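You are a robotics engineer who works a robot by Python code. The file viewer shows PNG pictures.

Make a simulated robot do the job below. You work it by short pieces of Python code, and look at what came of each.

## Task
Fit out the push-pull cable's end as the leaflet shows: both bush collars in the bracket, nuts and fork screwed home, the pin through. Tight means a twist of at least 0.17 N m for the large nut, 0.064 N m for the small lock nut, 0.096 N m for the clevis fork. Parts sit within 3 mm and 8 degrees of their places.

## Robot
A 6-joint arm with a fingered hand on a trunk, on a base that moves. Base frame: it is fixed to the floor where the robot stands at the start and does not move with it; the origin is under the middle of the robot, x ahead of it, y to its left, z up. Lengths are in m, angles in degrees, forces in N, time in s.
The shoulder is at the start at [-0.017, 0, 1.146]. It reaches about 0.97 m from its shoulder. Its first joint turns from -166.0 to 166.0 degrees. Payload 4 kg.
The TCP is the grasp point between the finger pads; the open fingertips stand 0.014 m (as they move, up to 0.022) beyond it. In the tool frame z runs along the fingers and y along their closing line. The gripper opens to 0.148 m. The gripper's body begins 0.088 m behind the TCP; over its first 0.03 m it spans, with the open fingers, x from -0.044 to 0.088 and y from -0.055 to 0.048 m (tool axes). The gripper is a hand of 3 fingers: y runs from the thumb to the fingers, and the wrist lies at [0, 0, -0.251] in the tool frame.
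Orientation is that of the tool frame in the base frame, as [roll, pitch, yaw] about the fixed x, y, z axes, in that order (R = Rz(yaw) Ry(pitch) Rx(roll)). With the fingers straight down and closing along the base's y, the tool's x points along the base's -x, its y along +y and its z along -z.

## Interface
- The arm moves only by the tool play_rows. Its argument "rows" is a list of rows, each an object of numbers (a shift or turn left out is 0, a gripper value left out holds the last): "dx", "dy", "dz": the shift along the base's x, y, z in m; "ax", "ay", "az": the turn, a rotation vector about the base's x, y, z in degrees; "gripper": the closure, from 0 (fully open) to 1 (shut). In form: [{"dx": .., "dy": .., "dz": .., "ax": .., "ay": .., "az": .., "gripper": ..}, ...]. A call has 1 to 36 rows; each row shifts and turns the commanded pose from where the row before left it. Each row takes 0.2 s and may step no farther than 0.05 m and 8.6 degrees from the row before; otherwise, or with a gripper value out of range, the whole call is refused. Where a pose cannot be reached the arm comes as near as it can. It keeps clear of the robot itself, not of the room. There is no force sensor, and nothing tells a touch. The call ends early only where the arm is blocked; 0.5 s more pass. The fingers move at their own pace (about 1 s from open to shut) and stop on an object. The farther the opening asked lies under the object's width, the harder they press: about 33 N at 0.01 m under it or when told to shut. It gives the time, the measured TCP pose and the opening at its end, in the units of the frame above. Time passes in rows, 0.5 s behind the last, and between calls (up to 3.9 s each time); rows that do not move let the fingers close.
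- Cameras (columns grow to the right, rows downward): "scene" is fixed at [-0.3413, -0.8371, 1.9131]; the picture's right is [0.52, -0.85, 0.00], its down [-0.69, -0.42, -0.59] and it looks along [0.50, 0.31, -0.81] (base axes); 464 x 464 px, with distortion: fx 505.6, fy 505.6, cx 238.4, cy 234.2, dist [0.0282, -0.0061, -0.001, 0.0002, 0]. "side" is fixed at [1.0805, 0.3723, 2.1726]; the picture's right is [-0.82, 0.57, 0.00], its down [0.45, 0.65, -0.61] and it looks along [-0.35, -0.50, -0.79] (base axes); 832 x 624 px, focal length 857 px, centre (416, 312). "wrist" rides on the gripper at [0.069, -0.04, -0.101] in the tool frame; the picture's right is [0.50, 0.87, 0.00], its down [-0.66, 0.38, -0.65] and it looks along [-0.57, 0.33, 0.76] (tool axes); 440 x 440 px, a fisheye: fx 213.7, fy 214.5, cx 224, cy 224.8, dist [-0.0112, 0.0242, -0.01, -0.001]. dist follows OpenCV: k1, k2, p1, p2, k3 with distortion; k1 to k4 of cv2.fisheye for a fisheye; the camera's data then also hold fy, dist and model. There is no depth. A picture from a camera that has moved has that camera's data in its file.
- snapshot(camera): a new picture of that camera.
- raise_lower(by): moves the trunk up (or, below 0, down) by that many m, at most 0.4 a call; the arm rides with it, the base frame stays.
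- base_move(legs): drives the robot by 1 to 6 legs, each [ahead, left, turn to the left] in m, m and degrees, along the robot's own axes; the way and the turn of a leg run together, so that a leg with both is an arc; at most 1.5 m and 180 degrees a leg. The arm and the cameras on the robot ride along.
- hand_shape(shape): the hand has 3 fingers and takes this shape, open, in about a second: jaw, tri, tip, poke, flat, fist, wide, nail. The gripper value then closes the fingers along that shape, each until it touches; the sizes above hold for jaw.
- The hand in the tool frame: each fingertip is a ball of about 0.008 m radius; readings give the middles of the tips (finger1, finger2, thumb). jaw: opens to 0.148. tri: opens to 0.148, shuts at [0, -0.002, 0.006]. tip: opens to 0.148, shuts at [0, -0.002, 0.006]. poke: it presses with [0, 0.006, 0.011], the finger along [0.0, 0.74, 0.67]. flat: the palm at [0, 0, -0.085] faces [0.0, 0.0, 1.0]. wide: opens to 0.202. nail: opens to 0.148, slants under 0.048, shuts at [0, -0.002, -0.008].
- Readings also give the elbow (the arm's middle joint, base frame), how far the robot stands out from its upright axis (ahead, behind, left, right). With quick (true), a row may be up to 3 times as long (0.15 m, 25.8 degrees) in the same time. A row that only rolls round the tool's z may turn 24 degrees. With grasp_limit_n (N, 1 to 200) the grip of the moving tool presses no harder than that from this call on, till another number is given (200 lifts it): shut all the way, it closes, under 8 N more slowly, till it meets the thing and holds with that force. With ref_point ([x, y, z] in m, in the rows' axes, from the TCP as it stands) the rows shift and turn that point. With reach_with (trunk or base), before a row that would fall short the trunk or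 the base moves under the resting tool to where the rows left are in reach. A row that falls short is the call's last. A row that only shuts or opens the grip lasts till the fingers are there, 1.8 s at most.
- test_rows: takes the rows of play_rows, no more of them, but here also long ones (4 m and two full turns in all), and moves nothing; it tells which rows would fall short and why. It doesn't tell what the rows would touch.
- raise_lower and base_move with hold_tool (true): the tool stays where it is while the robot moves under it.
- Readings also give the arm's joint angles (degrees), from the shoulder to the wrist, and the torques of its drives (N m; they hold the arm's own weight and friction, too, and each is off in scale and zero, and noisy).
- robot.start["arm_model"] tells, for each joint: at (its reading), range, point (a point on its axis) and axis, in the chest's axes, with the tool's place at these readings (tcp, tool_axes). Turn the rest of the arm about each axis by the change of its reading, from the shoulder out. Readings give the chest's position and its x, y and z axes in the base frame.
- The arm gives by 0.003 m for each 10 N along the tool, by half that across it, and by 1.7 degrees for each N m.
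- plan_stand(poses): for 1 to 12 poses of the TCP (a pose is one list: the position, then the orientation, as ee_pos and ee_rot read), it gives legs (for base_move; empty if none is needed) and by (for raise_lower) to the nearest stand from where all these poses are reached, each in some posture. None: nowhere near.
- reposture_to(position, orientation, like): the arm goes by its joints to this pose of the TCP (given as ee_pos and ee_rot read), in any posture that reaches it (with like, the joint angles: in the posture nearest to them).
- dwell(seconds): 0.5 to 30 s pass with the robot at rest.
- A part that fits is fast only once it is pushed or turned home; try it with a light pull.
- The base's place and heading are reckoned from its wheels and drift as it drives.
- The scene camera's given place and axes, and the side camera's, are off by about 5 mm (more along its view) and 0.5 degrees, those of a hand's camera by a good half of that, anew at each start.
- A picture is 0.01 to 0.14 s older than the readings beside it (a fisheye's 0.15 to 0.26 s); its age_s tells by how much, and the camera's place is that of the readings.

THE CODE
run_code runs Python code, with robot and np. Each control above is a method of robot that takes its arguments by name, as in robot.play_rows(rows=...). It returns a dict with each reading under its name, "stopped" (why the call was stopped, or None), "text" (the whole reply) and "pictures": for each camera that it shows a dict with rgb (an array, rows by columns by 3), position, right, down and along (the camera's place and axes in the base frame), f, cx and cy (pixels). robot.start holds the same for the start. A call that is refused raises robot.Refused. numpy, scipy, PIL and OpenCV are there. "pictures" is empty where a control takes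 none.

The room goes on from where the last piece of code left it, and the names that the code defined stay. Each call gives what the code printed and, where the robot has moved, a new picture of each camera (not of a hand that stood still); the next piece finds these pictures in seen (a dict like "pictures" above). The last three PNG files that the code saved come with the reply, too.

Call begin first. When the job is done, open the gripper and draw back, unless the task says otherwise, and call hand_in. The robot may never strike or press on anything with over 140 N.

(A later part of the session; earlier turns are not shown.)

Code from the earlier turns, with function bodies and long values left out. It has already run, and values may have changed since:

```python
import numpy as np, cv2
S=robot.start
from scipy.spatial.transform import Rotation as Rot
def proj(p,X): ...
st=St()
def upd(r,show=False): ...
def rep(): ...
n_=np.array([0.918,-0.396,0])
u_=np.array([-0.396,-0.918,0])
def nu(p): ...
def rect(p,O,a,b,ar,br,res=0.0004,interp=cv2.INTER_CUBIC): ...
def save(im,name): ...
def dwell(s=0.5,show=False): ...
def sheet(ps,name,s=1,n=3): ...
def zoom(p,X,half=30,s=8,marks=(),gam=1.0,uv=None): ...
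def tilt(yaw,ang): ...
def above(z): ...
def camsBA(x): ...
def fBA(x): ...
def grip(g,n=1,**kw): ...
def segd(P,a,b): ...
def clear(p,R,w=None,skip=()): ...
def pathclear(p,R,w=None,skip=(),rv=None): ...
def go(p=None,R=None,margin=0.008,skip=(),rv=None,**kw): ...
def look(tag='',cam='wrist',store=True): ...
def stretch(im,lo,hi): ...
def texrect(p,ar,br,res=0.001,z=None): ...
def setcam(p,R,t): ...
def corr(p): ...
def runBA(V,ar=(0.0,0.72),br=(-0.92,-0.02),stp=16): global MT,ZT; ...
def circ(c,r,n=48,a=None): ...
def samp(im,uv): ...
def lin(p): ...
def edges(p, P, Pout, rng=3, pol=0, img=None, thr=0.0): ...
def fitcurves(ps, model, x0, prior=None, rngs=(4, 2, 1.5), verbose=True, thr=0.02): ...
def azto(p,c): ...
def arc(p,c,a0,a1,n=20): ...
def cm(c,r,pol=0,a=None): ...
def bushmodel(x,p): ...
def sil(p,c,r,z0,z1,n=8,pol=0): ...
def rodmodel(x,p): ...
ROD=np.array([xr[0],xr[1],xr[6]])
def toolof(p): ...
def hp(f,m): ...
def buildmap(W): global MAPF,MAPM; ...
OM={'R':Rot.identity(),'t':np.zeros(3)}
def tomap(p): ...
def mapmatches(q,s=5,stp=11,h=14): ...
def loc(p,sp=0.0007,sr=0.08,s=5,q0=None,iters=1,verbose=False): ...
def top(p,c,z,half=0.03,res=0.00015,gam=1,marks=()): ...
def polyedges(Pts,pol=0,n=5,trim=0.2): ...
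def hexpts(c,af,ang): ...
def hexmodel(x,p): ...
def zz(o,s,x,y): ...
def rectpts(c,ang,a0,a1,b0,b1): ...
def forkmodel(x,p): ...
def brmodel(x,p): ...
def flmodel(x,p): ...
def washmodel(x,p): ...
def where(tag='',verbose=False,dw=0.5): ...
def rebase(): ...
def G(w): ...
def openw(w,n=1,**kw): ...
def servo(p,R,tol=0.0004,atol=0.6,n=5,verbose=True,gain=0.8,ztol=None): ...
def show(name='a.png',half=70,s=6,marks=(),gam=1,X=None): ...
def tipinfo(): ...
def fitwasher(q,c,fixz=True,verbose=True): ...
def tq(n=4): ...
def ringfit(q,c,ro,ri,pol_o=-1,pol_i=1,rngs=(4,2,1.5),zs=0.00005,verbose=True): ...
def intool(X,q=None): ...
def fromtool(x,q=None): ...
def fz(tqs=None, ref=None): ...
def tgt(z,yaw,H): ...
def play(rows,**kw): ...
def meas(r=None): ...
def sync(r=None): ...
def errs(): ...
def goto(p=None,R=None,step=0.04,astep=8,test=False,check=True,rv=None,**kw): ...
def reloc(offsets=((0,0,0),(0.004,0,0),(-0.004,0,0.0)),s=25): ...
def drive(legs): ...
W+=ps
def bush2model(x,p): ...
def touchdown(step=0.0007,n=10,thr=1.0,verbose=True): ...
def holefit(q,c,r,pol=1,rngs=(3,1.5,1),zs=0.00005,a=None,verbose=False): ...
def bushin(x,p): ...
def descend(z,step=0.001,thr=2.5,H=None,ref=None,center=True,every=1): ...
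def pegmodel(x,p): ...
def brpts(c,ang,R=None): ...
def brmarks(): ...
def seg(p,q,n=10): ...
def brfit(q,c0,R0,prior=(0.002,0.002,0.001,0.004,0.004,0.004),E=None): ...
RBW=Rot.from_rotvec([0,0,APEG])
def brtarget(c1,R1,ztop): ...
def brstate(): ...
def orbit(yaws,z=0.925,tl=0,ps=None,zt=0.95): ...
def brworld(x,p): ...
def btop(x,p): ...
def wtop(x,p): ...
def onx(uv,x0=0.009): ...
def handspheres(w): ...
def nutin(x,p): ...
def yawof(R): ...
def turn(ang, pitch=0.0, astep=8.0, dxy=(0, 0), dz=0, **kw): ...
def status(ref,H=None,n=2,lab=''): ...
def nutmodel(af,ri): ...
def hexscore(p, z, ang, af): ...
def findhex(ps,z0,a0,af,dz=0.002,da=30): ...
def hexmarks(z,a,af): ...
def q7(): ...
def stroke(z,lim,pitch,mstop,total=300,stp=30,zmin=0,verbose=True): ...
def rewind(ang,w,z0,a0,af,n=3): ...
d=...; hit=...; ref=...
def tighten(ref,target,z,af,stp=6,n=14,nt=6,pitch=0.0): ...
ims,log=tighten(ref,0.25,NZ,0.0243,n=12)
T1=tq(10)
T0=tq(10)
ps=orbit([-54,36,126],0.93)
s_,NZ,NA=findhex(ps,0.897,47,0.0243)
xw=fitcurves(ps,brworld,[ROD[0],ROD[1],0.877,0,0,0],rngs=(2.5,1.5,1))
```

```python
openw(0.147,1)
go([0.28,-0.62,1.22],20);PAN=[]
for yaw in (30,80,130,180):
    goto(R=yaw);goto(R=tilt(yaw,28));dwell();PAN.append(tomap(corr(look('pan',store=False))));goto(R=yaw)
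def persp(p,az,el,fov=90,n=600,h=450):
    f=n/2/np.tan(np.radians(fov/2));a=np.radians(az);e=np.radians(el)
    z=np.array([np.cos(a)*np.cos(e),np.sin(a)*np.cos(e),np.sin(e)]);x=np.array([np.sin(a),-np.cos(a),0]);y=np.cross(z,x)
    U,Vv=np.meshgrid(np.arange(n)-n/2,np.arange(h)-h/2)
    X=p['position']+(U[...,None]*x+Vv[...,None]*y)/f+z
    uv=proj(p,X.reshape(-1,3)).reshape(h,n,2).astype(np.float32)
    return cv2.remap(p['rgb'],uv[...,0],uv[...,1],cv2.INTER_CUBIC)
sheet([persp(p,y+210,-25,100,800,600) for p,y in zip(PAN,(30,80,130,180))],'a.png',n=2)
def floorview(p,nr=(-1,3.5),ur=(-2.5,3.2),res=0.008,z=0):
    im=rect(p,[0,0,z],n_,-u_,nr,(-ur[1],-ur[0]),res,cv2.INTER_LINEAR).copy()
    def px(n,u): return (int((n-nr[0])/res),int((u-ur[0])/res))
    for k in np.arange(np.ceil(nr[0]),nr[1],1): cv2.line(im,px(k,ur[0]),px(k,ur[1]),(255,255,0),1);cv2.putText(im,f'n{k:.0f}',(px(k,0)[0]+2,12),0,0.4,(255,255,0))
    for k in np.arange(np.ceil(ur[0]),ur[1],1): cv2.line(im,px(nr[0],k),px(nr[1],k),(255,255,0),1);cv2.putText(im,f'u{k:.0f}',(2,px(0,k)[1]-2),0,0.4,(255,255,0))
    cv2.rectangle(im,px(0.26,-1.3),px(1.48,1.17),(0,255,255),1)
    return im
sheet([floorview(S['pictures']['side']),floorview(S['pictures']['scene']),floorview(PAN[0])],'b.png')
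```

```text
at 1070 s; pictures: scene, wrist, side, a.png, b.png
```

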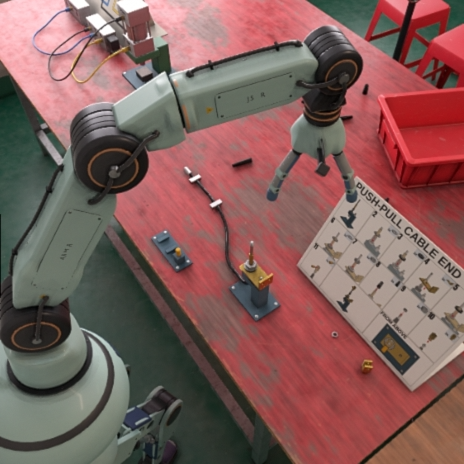

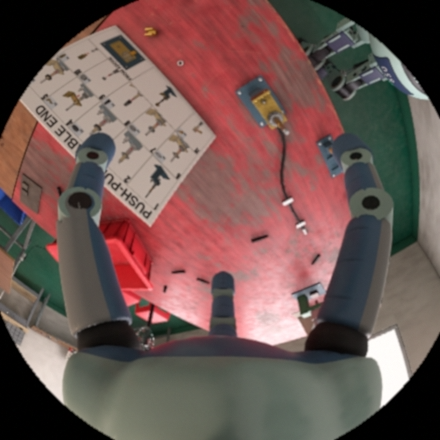

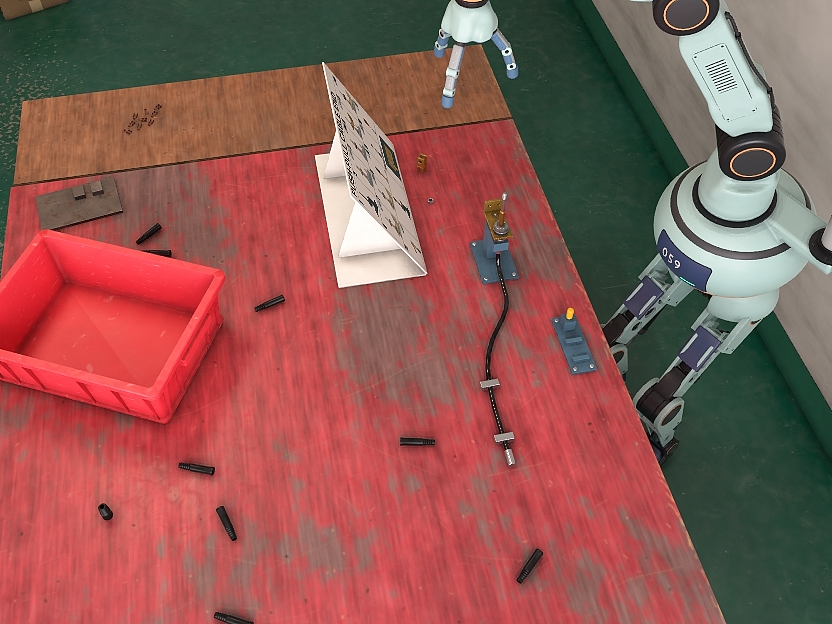

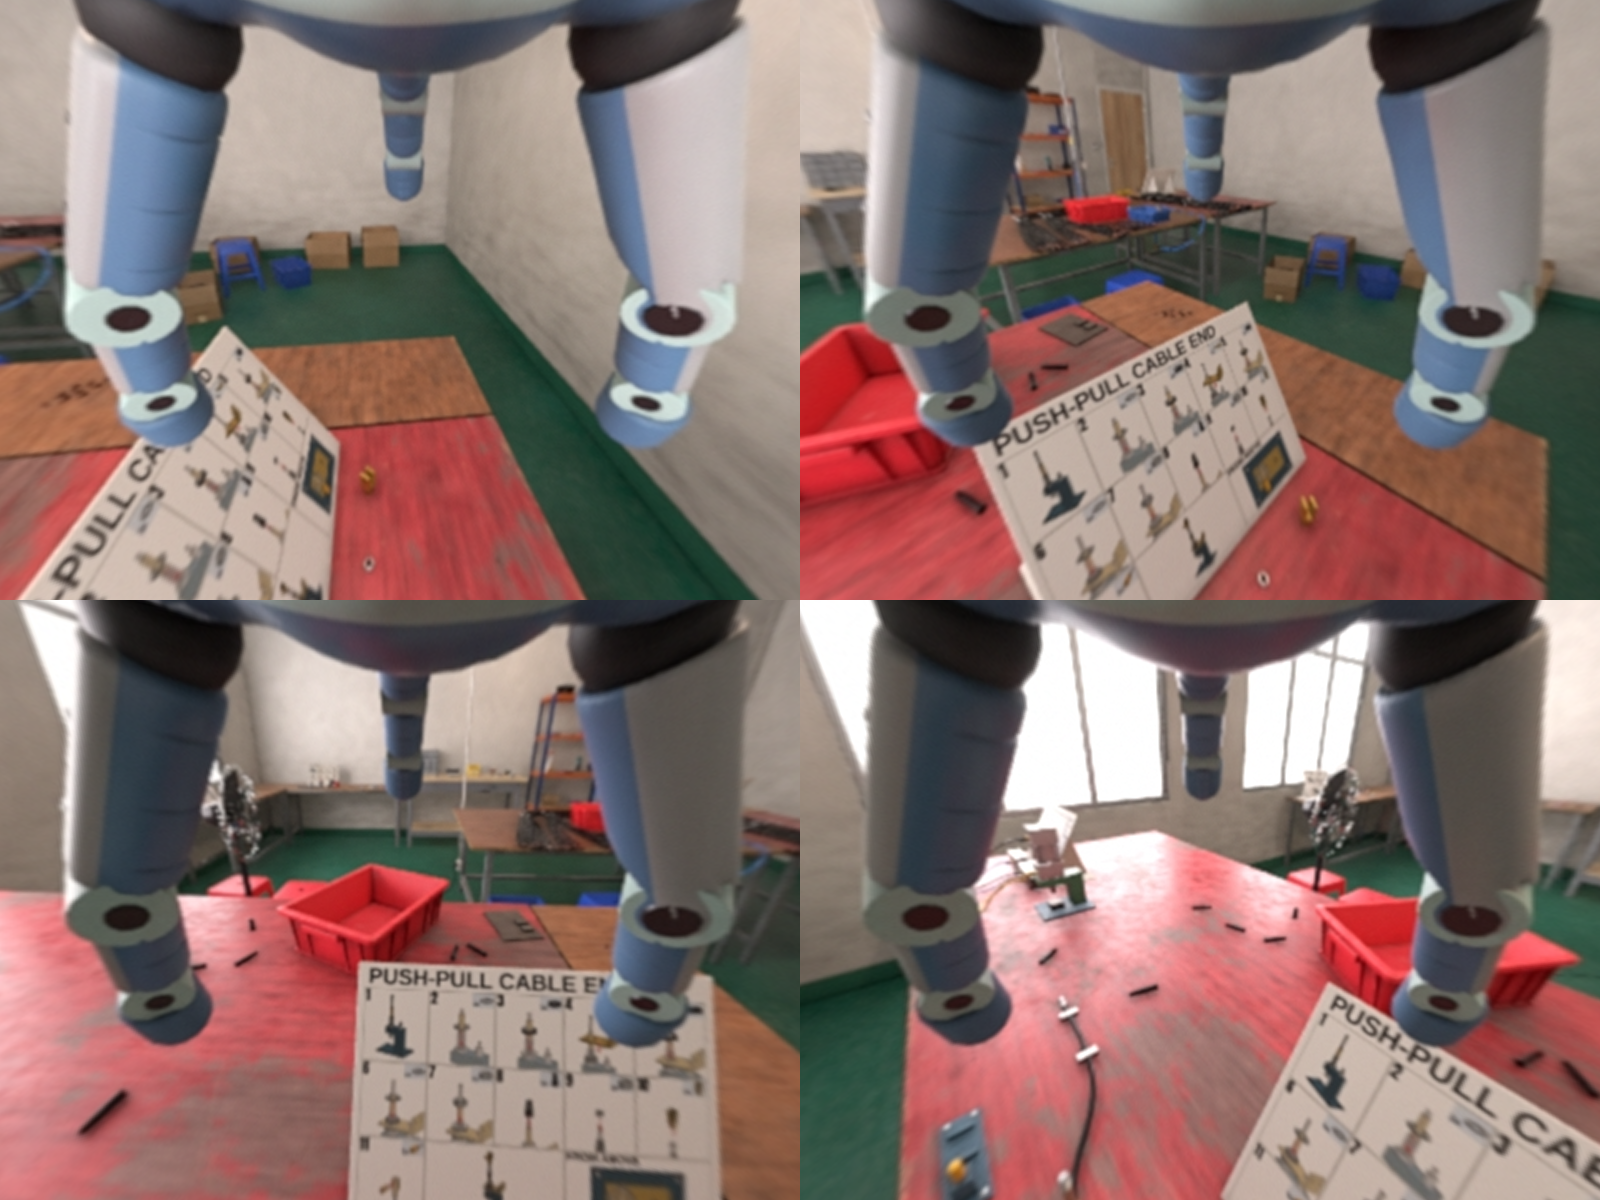

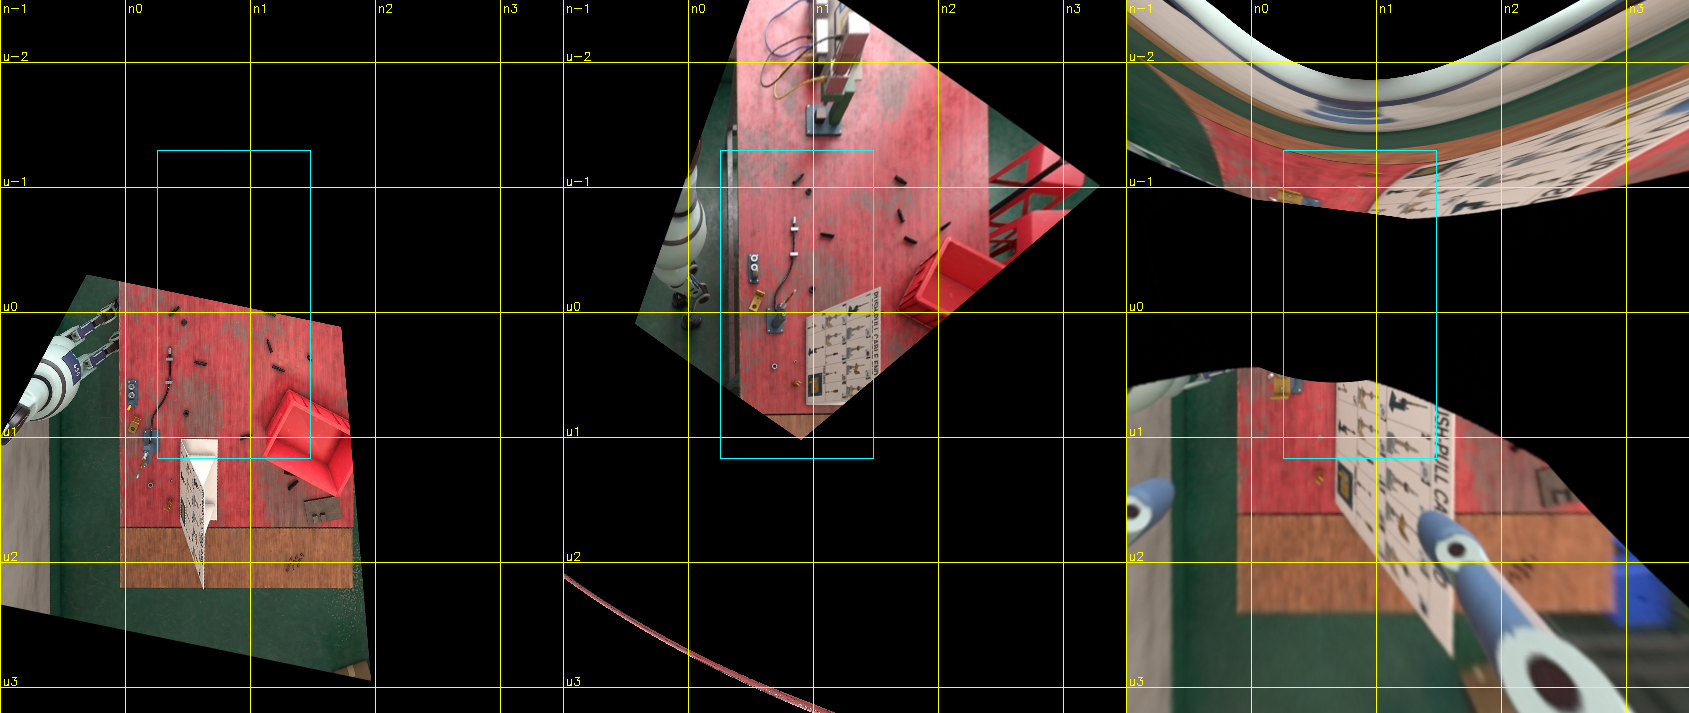

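```python
def basepose():
    x,y,h=st.r['robot x, y, heading'];p=OM['R'].apply([x,y,0])+OM['t'];return p,h+np.degrees(OM['R'].as_rotvec()[2])
def legto(n,u,h=None):
    p,h0=basepose();d=n*n_+u*u_-p;d[2]=0
    l=Rot.from_rotvec([0,0,-h0],degrees=True).apply(d);return [float(l[0]),float(l[1]),0.0]
goto([0.10,-0.60,1.18],100);rep()
print(nu(basepose()[0]),basepose()[1],st.r['stands out'])
drive([legto(-0.03,1.0)]);print(nu(basepose()[0]),basepose()[1])
drive([legto(-0.03,1.75)]);print(nu(basepose()[0]),basepose()[1])
PAN=[];ys=(90,135,175)
for yaw in ys:
    goto(R=yaw);goto(R=tilt(yaw,20));dwell();PAN.append(tomap(corr(look('pan',store=False))));goto(R=yaw)
sheet([persp(p,y+210,-30,100,600,500) for p,y in zip(PAN,ys)],'a.png',n=3)
sheet([floorview(p) for p in PAN],'b.png')
```

```text
t 1073.0 pos [0.098, -0.6012, 1.1798] rot [179.8, 0.4, 99.5] w 0.1474 | cmd [ 0.1  -0.6   1.18] [180.   0. 100.] 
  q [57.2, -3.5, 0.0, 98.6, 8.1, 79.6, -68.1] tq [0.63, -10.24, 0.1, -6.9, -0.06, 0.11, 0.04] tips [[0.0708, 0.0408, 0.0061], [-0.0709, 0.0408, 0.0058], [0.0008, -0.0822, 0.0062]]
[ 0.001  0.316 -0.   ] -0.2896683610499998 [0.288, 0.299, 0.348, 0.381]
None [-0.4231, -0.8986, -0.4] [0.289, 0.298, 0.348, 0.381]
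[-0.031  0.992 -0.   ] -0.2896683610499998
None [-0.729, -1.6046, -0.3] [0.289, 0.299, 0.347, 0.382]
[-0.031  1.761 -0.   ] -0.1896683610499998
at 1097 s; pictures: scene, wrist, side, a.png, b.png
```

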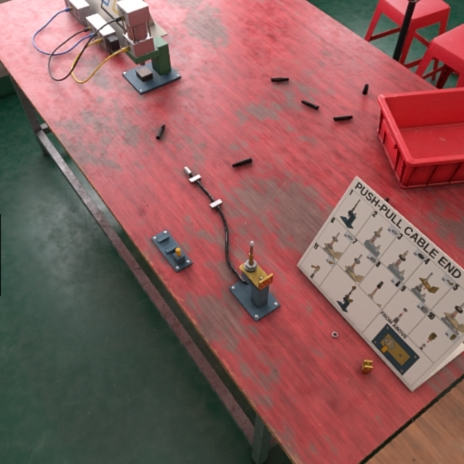

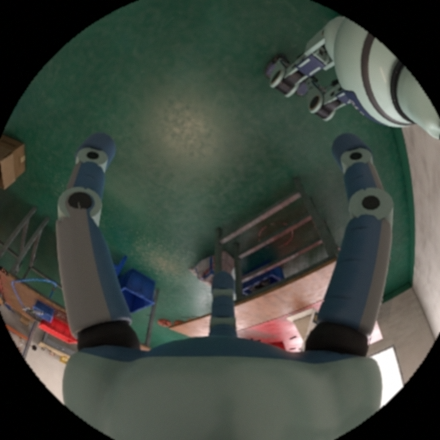

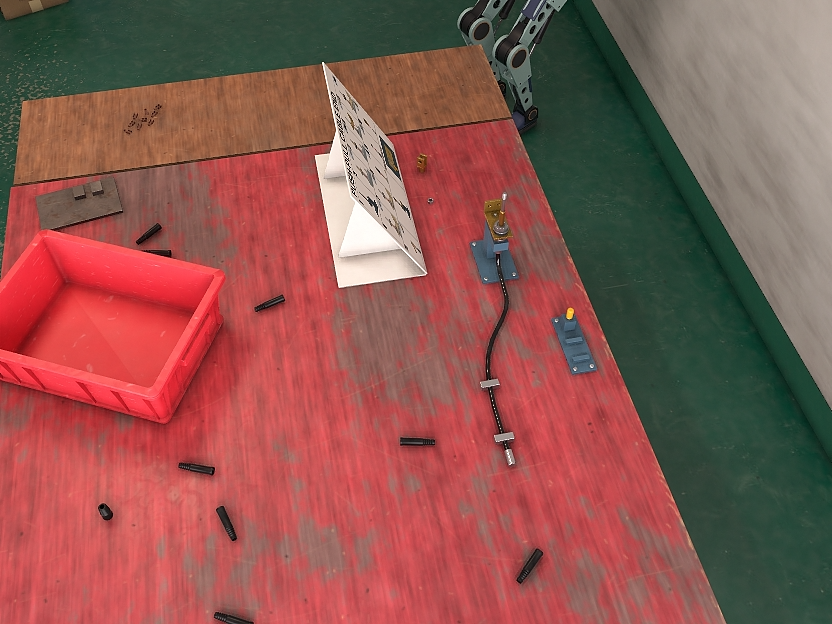

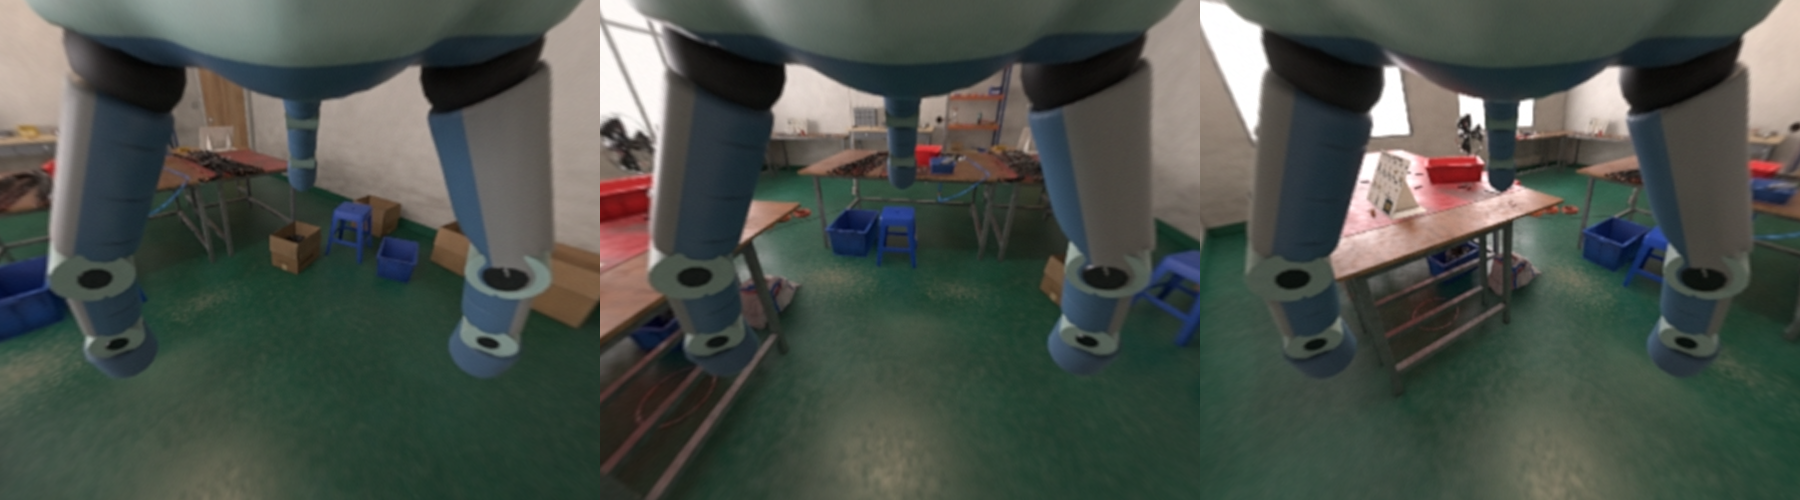

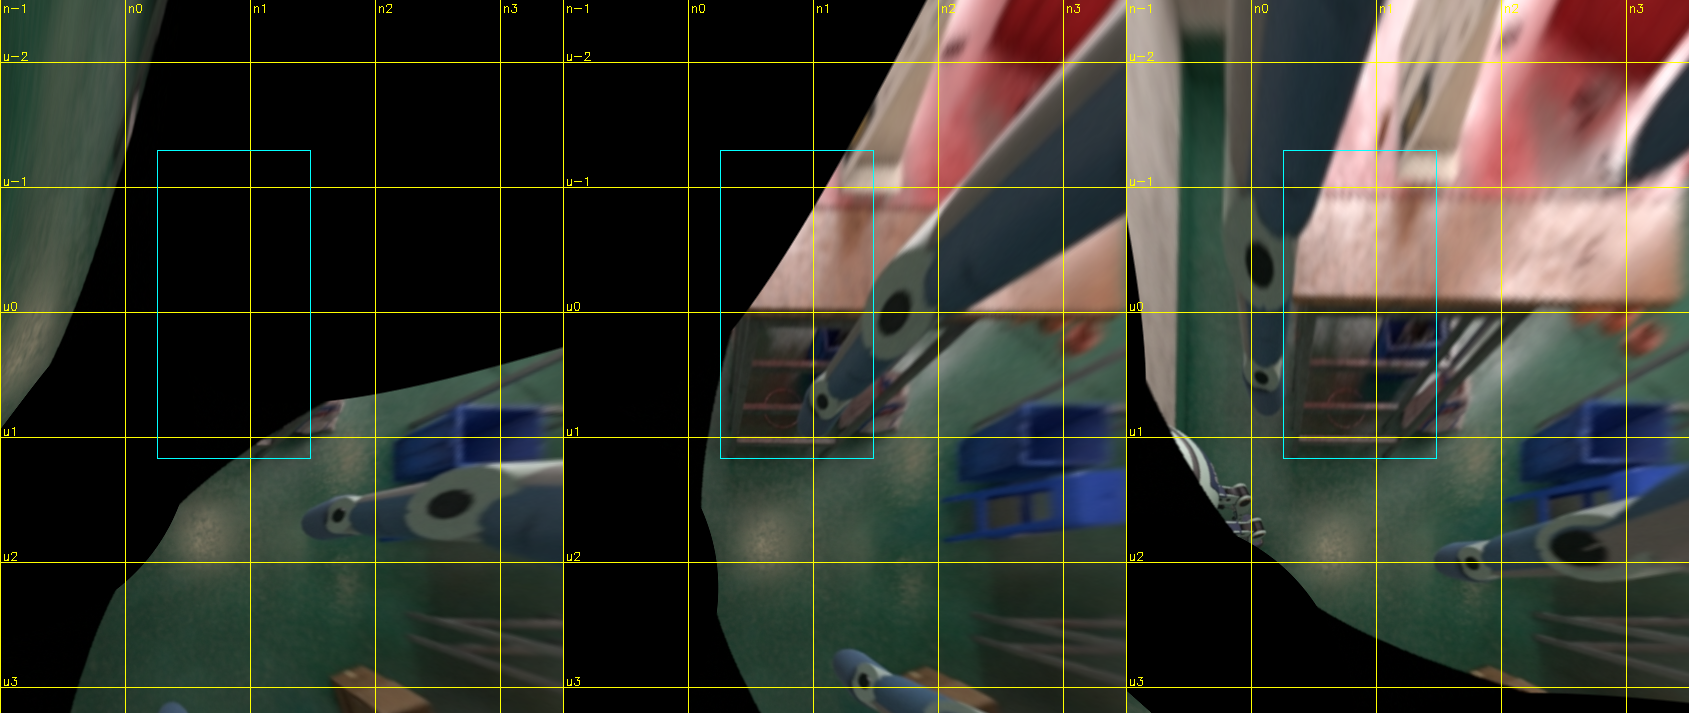

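```python
goto(R=150)
drive([legto(1.05,1.85)]);print(nu(basepose()[0]),basepose()[1])
bp=basepose()[0]
goto(bp+0.6*n_-0.12*u_+[0,0,1.15],200);rep()
PAN=[];ys=(170,210,240)
for yaw in ys:
    goto(R=yaw);goto(R=tilt(yaw,12));dwell();PAN.append(tomap(corr(look('pan',store=False))));goto(R=yaw)
print(nu(PAN[1]['position']))
sheet([persp(p,y+210,-35,100,600,600) for p,y in zip(PAN,ys)],'a.png',n=3)
sheet([floorview(p,nr=(0.7,3.1),ur=(-1.5,2.3),res=0.0042) for p in PAN],'b.png')
```

```text
None [0.2421, -2.1112, -0.9] [0.316, 0.298, 0.348, 0.389]
[ 1.062  1.839 -0.   ] -0.7896683610499998
t 1106.9 pos [0.8393, -2.2389, 1.1489] rot [-179.9, -0.1, -160.1] w 0.1474 | cmd [ 0.8446 -2.2372  1.1497] [ 180.    0. -160.] 
  q [11.4, 39.9, 0.0, 30.5, 1.7, 100.5, -121.8] tq [0.94, -23.49, 0.12, -6.53, 0.02, -0.06, 0.03] tips [[0.0708, 0.0408, 0.0061], [-0.0709, 0.0408, 0.0058], [0.0008, -0.0822, 0.0062]]
[1.651 1.817 1.235]
at 1118 s; pictures: scene, wrist, side, a.png, b.png
```

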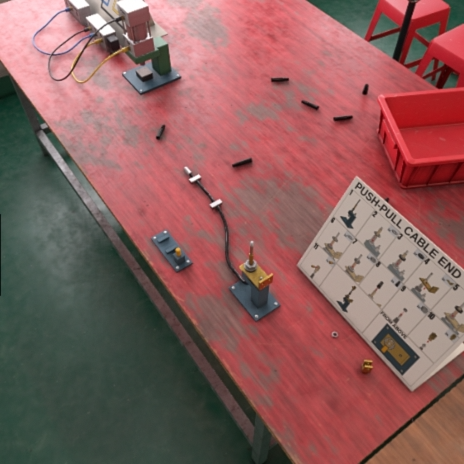

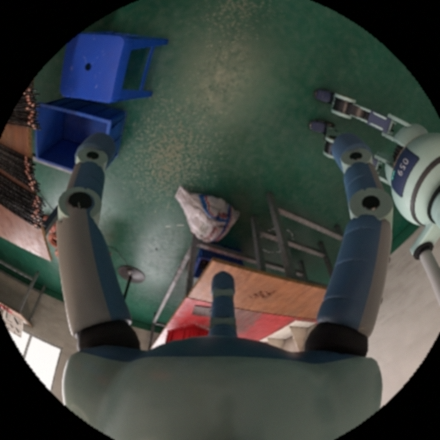

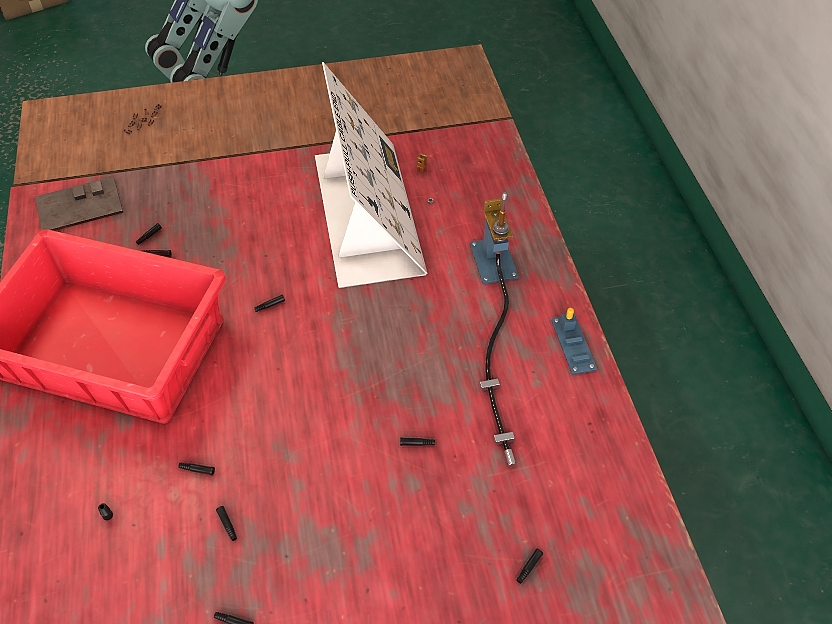

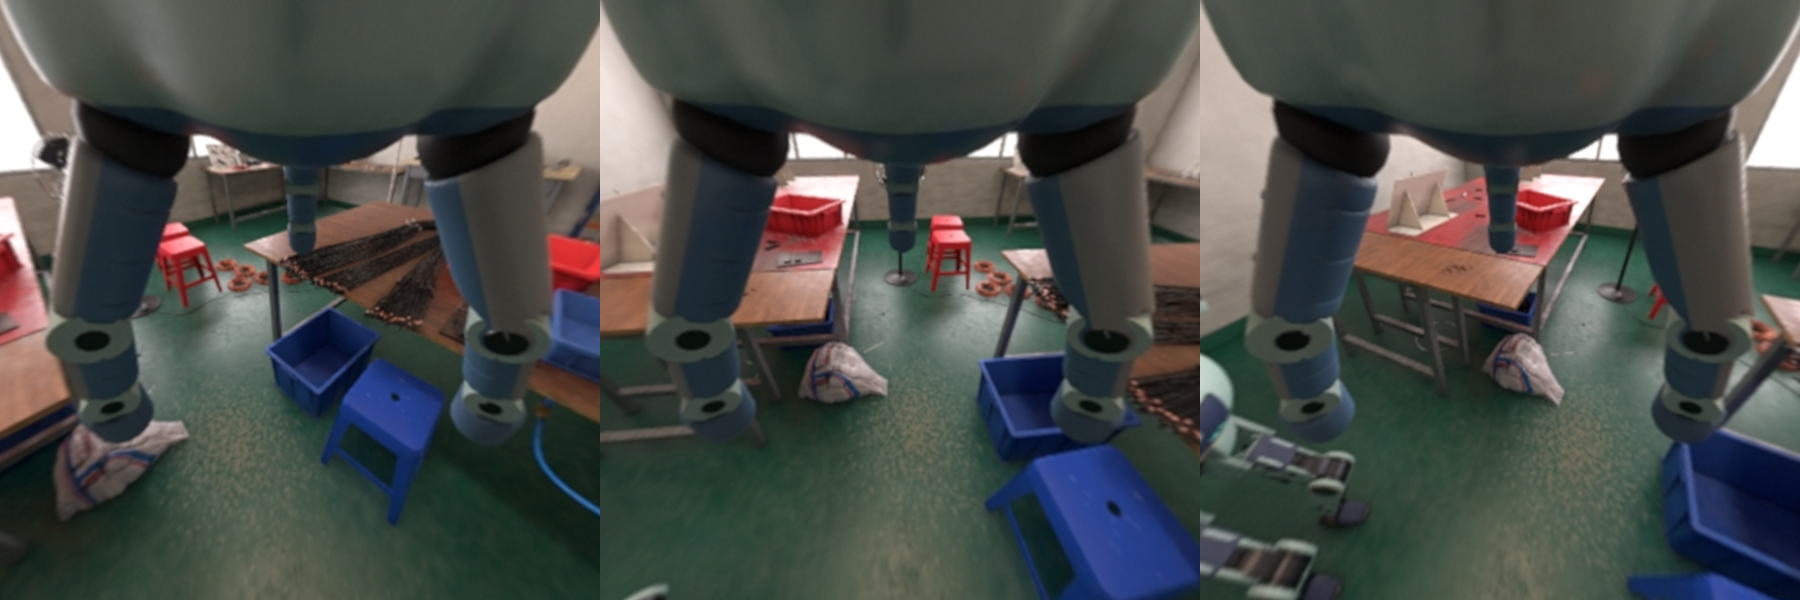

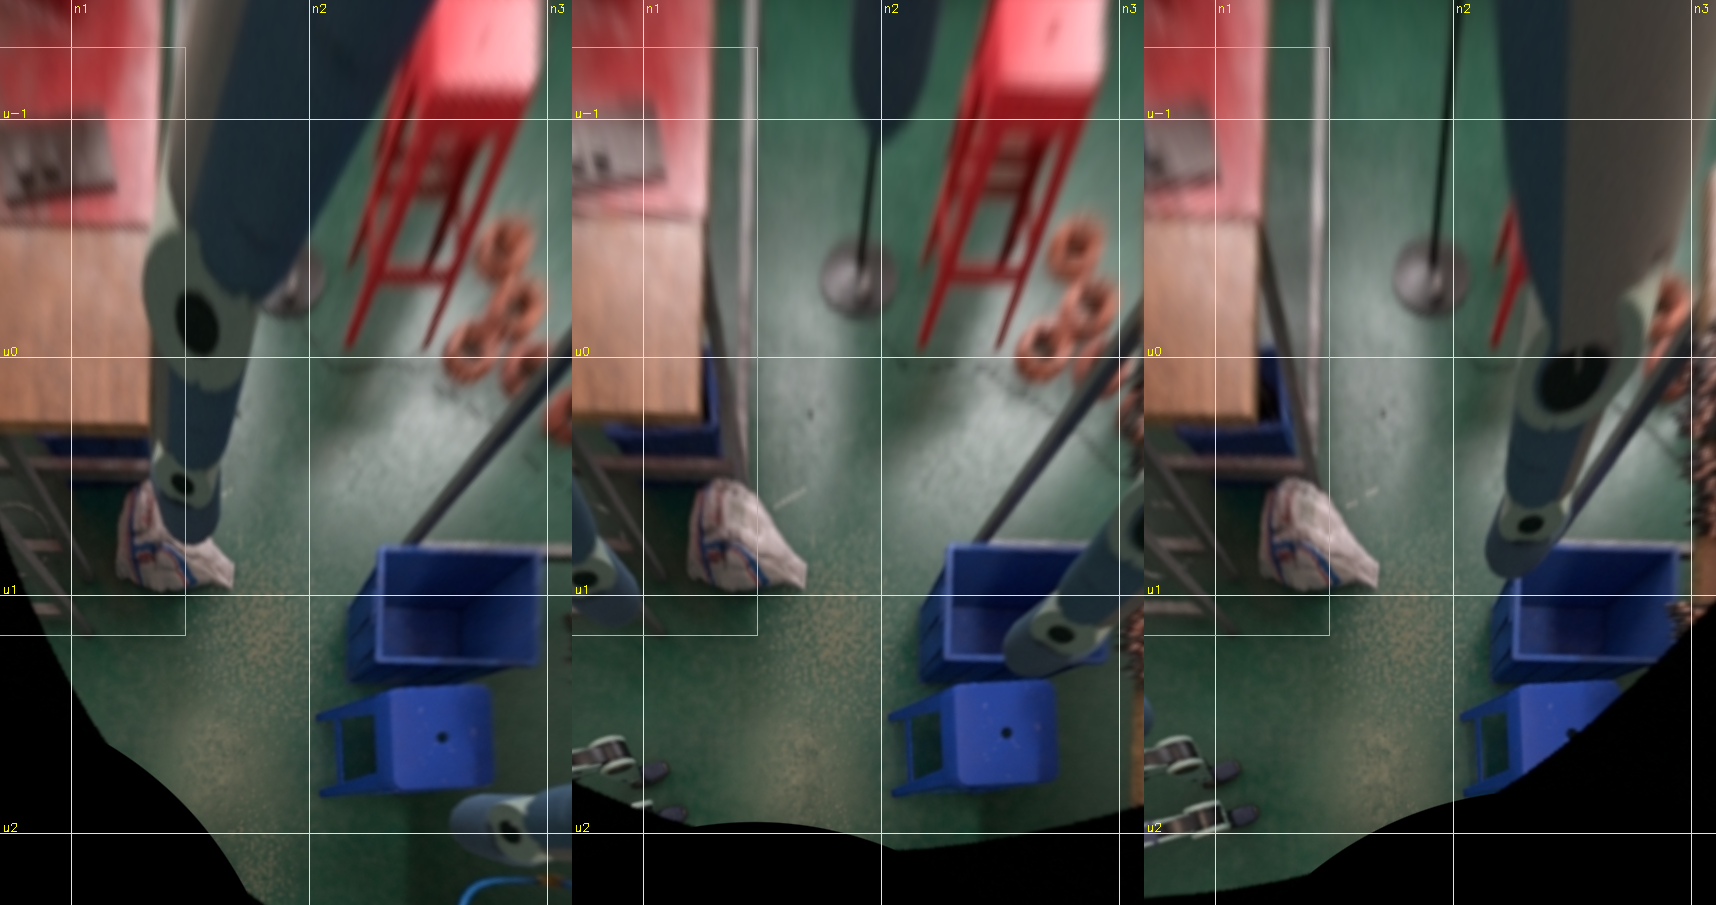

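```python
print(st.r['stands out'])
def planeview(p,z,nr,ur,res,gam=0.7):
    im=rect(p,[0,0,z],n_,-u_,nr,(-ur[1],-ur[0]),res,cv2.INTER_CUBIC);im=(255*(im/255.)**gam).astype(np.uint8)
    def px(n,u): return (int((n-nr[0])/res),int((u-ur[0])/res))
    for k in np.arange(np.ceil(nr[0]*2)/2,nr[1],.5): cv2.line(im,px(k,ur[0]),px(k,ur[1]),(255,255,0),1);cv2.putText(im,f'n{k:.1f}',(px(k,0)[0]+2,12),0,0.4,(0,0,0))
    for k in np.arange(np.ceil(ur[0]*2)/2,ur[1],.5): cv2.line(im,px(nr[0],k),px(nr[1],k),(255,255,0),1);cv2.putText(im,f'u{k:.1f}',(2,px(0,k)[1]-2),0,0.4,(0,0,0))
    return im
b2v=[p for p in W if p['tag']=='mid'][0]
sheet([planeview(PAN[1],0,(0.5,3.0),(-3.5,0.5),0.005),planeview(PAN[1],0.76,(0.,2.5),(-3.5,0.5),0.005),planeview(W[-1],0.76,(0.,2.5),(-3.5,0.5),0.005)],'a.png')
sheet([persp(PAN[1],67,-20,50,900,700),persp(PAN[2],67,-20,50,900,700)],'b.png',n=2)
```

```text
[0.682, 0.299, 0.348, 0.26]
at 1118 s; pictures: a.png, b.png
```

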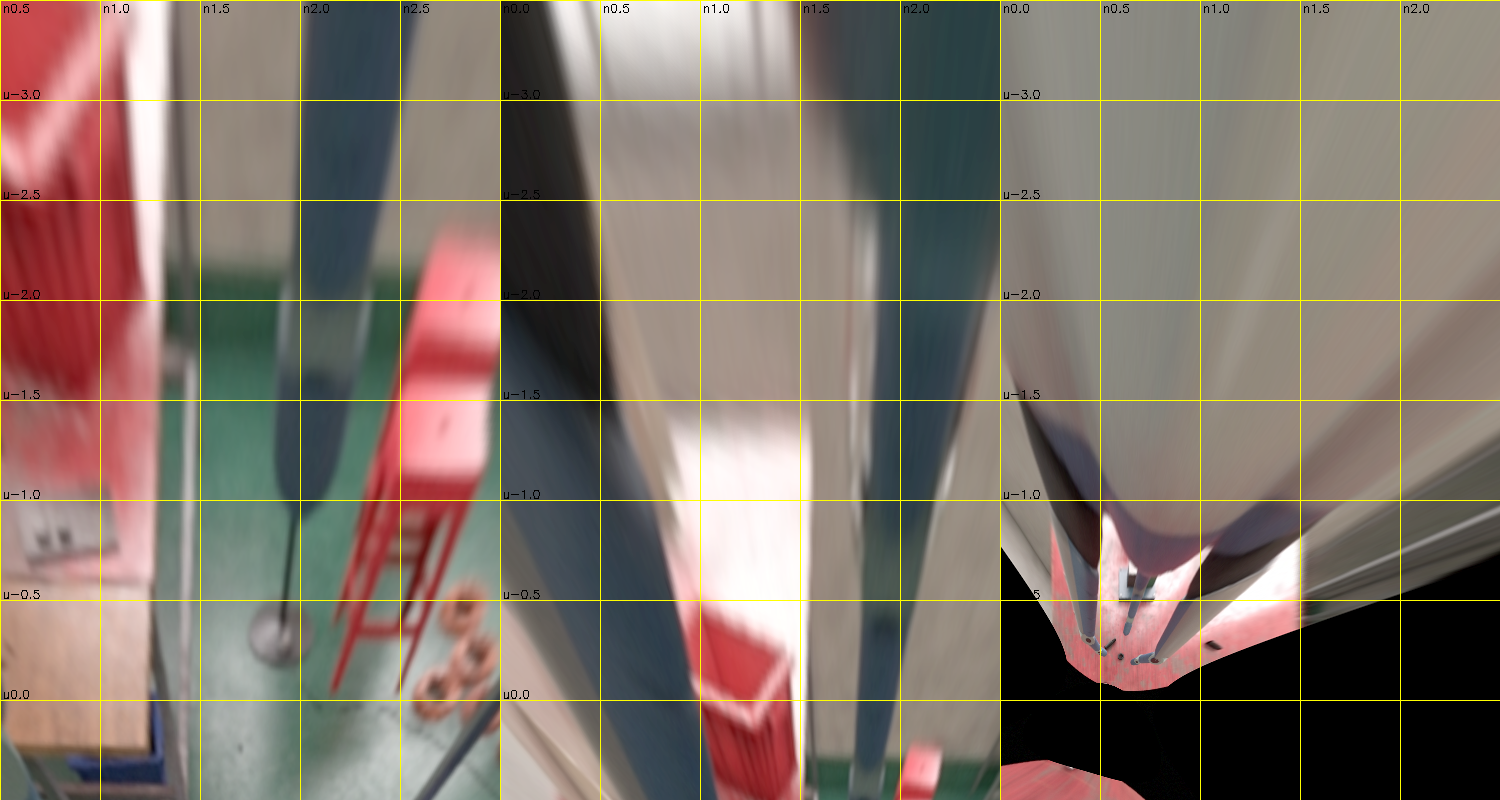

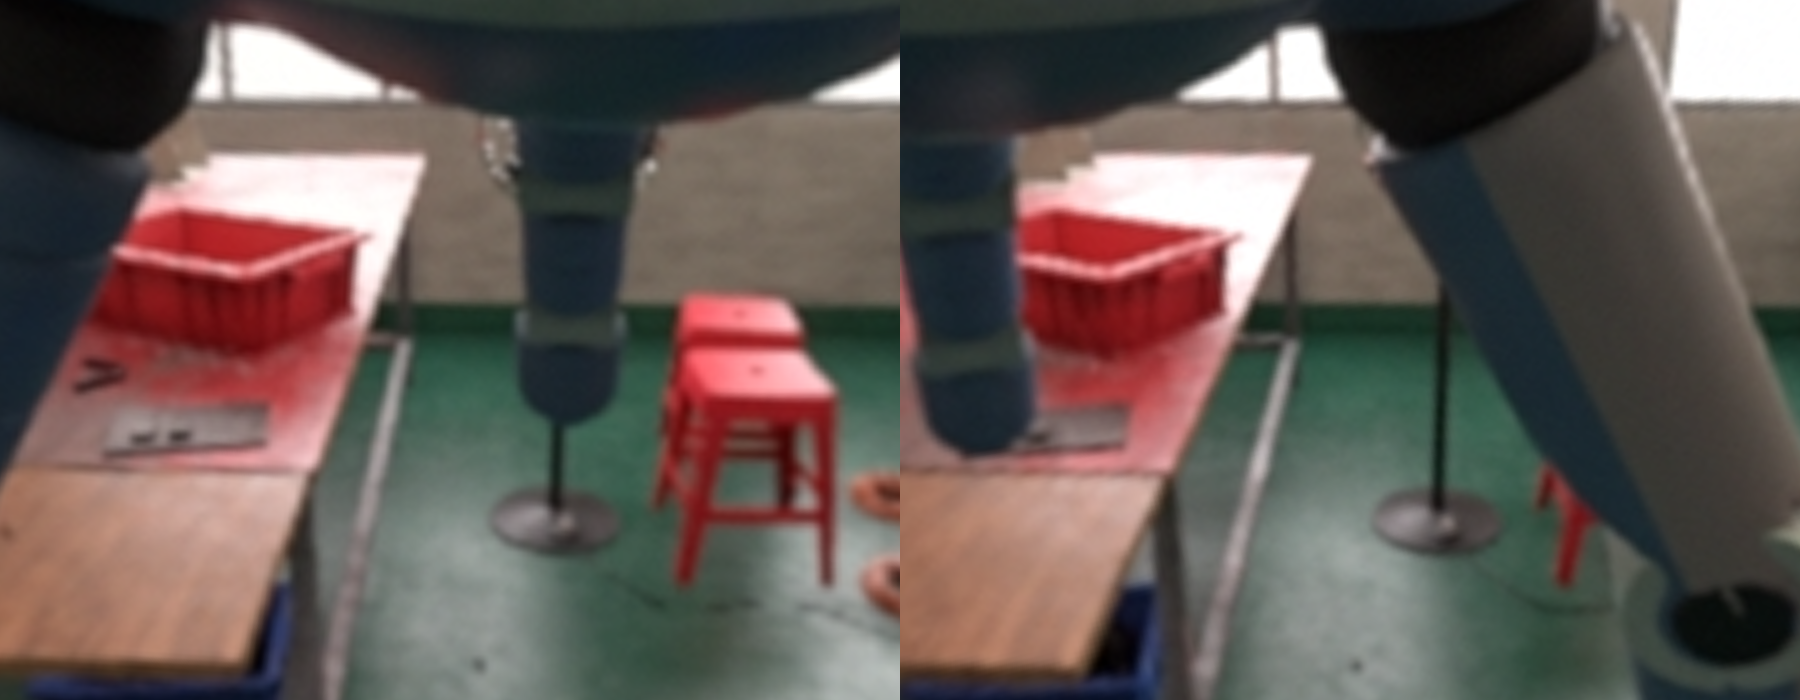

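```python
bp,h=basepose()
goto(bp+[0.42,-0.05,1.18],150)
r=upd(robot.raise_lower(by=0.07));sync();print(r['stands out'],r['trunk travel left (down, up)'],r['chest position'])
drive([legto(1.52,1.78)])
drive([[0,0,66.7-basepose()[1]]]);print(nu(basepose()[0]),basepose()[1]);rep()
PAN=[]
for (n,u,z,yaw) in [(1.72,1.25,1.0,217),(1.82,1.2,0.95,217),(1.9,1.25,0.95,217)]:
    goto(n*n_+u*u_+[0,0,z],yaw);dwell();PAN.append(tomap(corr(look('pan',store=False))))
sheet([planeview(p,0,(1.1,2.6),(0.2,1.95),0.0025) for p in PAN],'a.png')
sheet(PAN,'b.png',1.3)
```

```text
[0.51, 0.26, 0.348, 0.26] [-0.306, 0.011] [0.2015, -2.114, 1.1612]
None [0.6911, -2.2379, -0.9] [0.51, 0.26, 0.348, 0.26]
None [0.6876, -2.2379, 68.5] [0.511, 0.26, 0.348, 0.26]
[ 1.521  1.778 -0.   ] 68.61033163895
t 1127.9 pos [0.8836, -1.8634, 1.2517] rot [179.9, 0.4, -141.1] w 0.1474 | cmd [ 0.8873 -1.8607  1.2514] [ 179.9    0.4 -141. ] 
  q [5.8, 2.3, 0.0, 93.0, 0.4, 79.3, -66.4] tq [0.36, -12.57, 0.03, -6.72, 0.07, 0.02, -0.03] tips [[0.0708, 0.0408, 0.0061], [-0.0709, 0.0408, 0.0058], [0.0008, -0.0822, 0.0062]]
at 1134 s; pictures: scene, wrist, side, a.png, b.png
```

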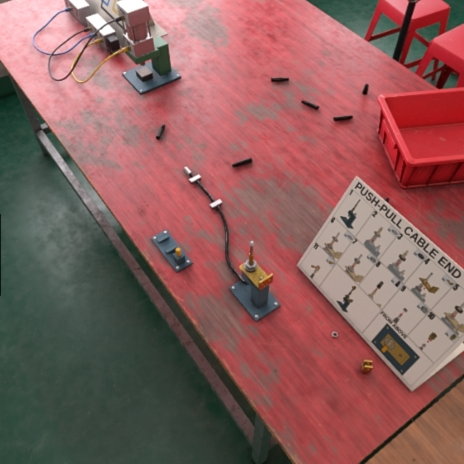

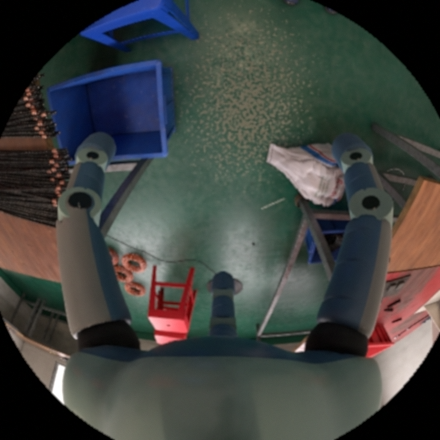

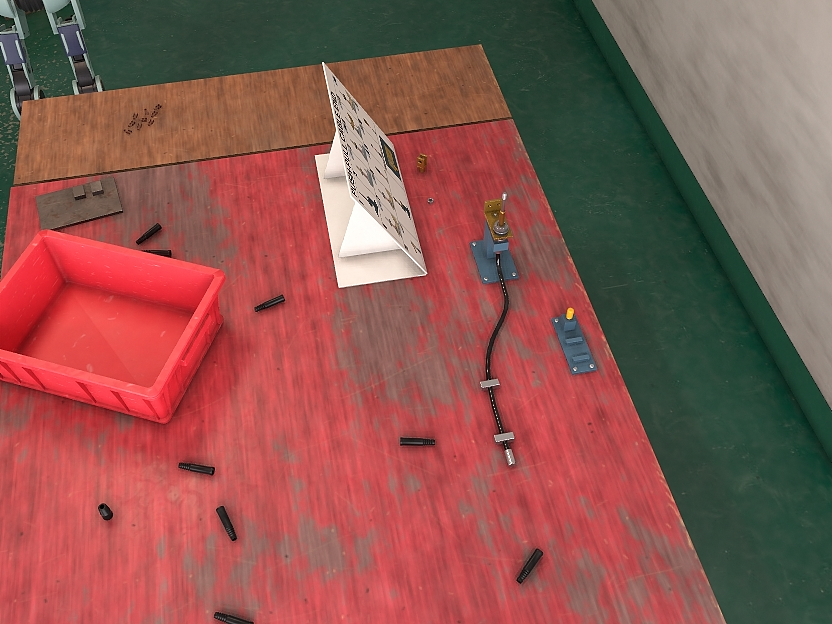

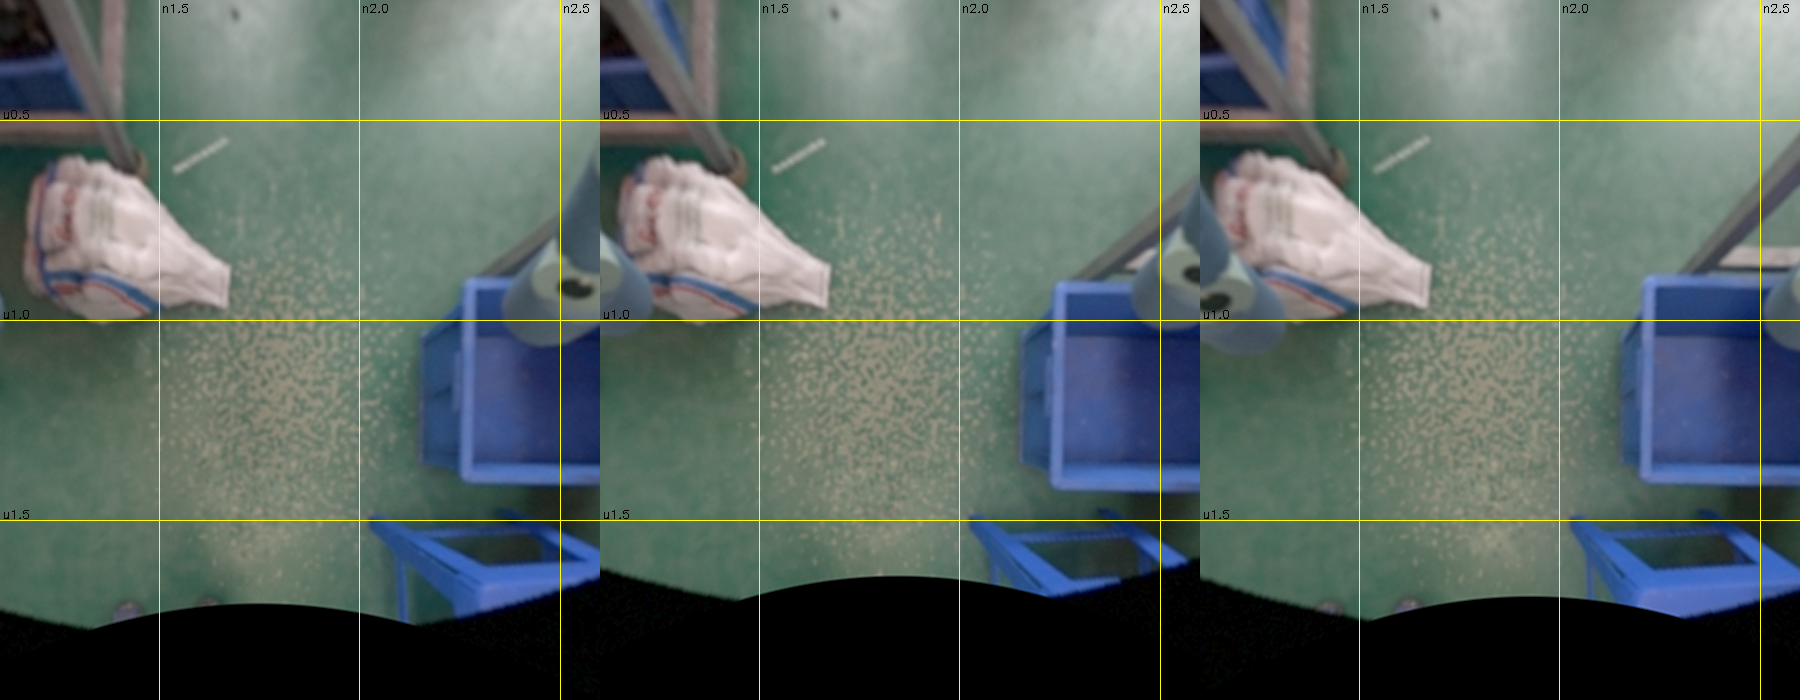

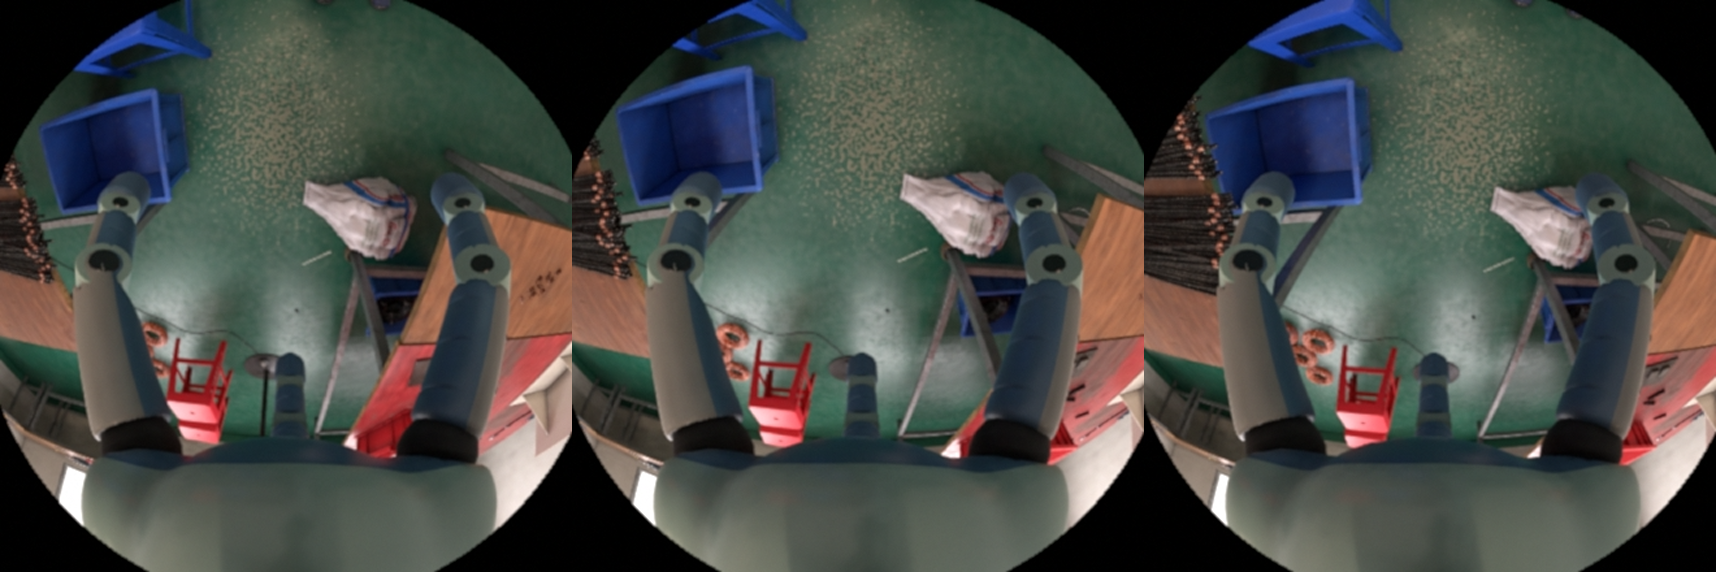

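```python
import inspect
pw=look('',store=False);ps_=look('','side',store=False);pc=look('','scene',store=False)
save(ps_['rgb'],'a.png');save(cv2.resize(pw['rgb'],None,fx=2,fy=2,interpolation=cv2.INTER_CUBIC),'b.png')
save(planeview(tomap(corr(pw)),0,(1.0,2.8),(-0.6,2.2),0.003),'c.png')
print(basepose(),nu(basepose()[0]))
```

```text
(array([ 0.692 , -2.2356, -0.0003]), np.float64(68.51033163895)) [ 1.521  1.778 -0.   ]
at 1134 s; pictures: a.png, b.png, c.png
```

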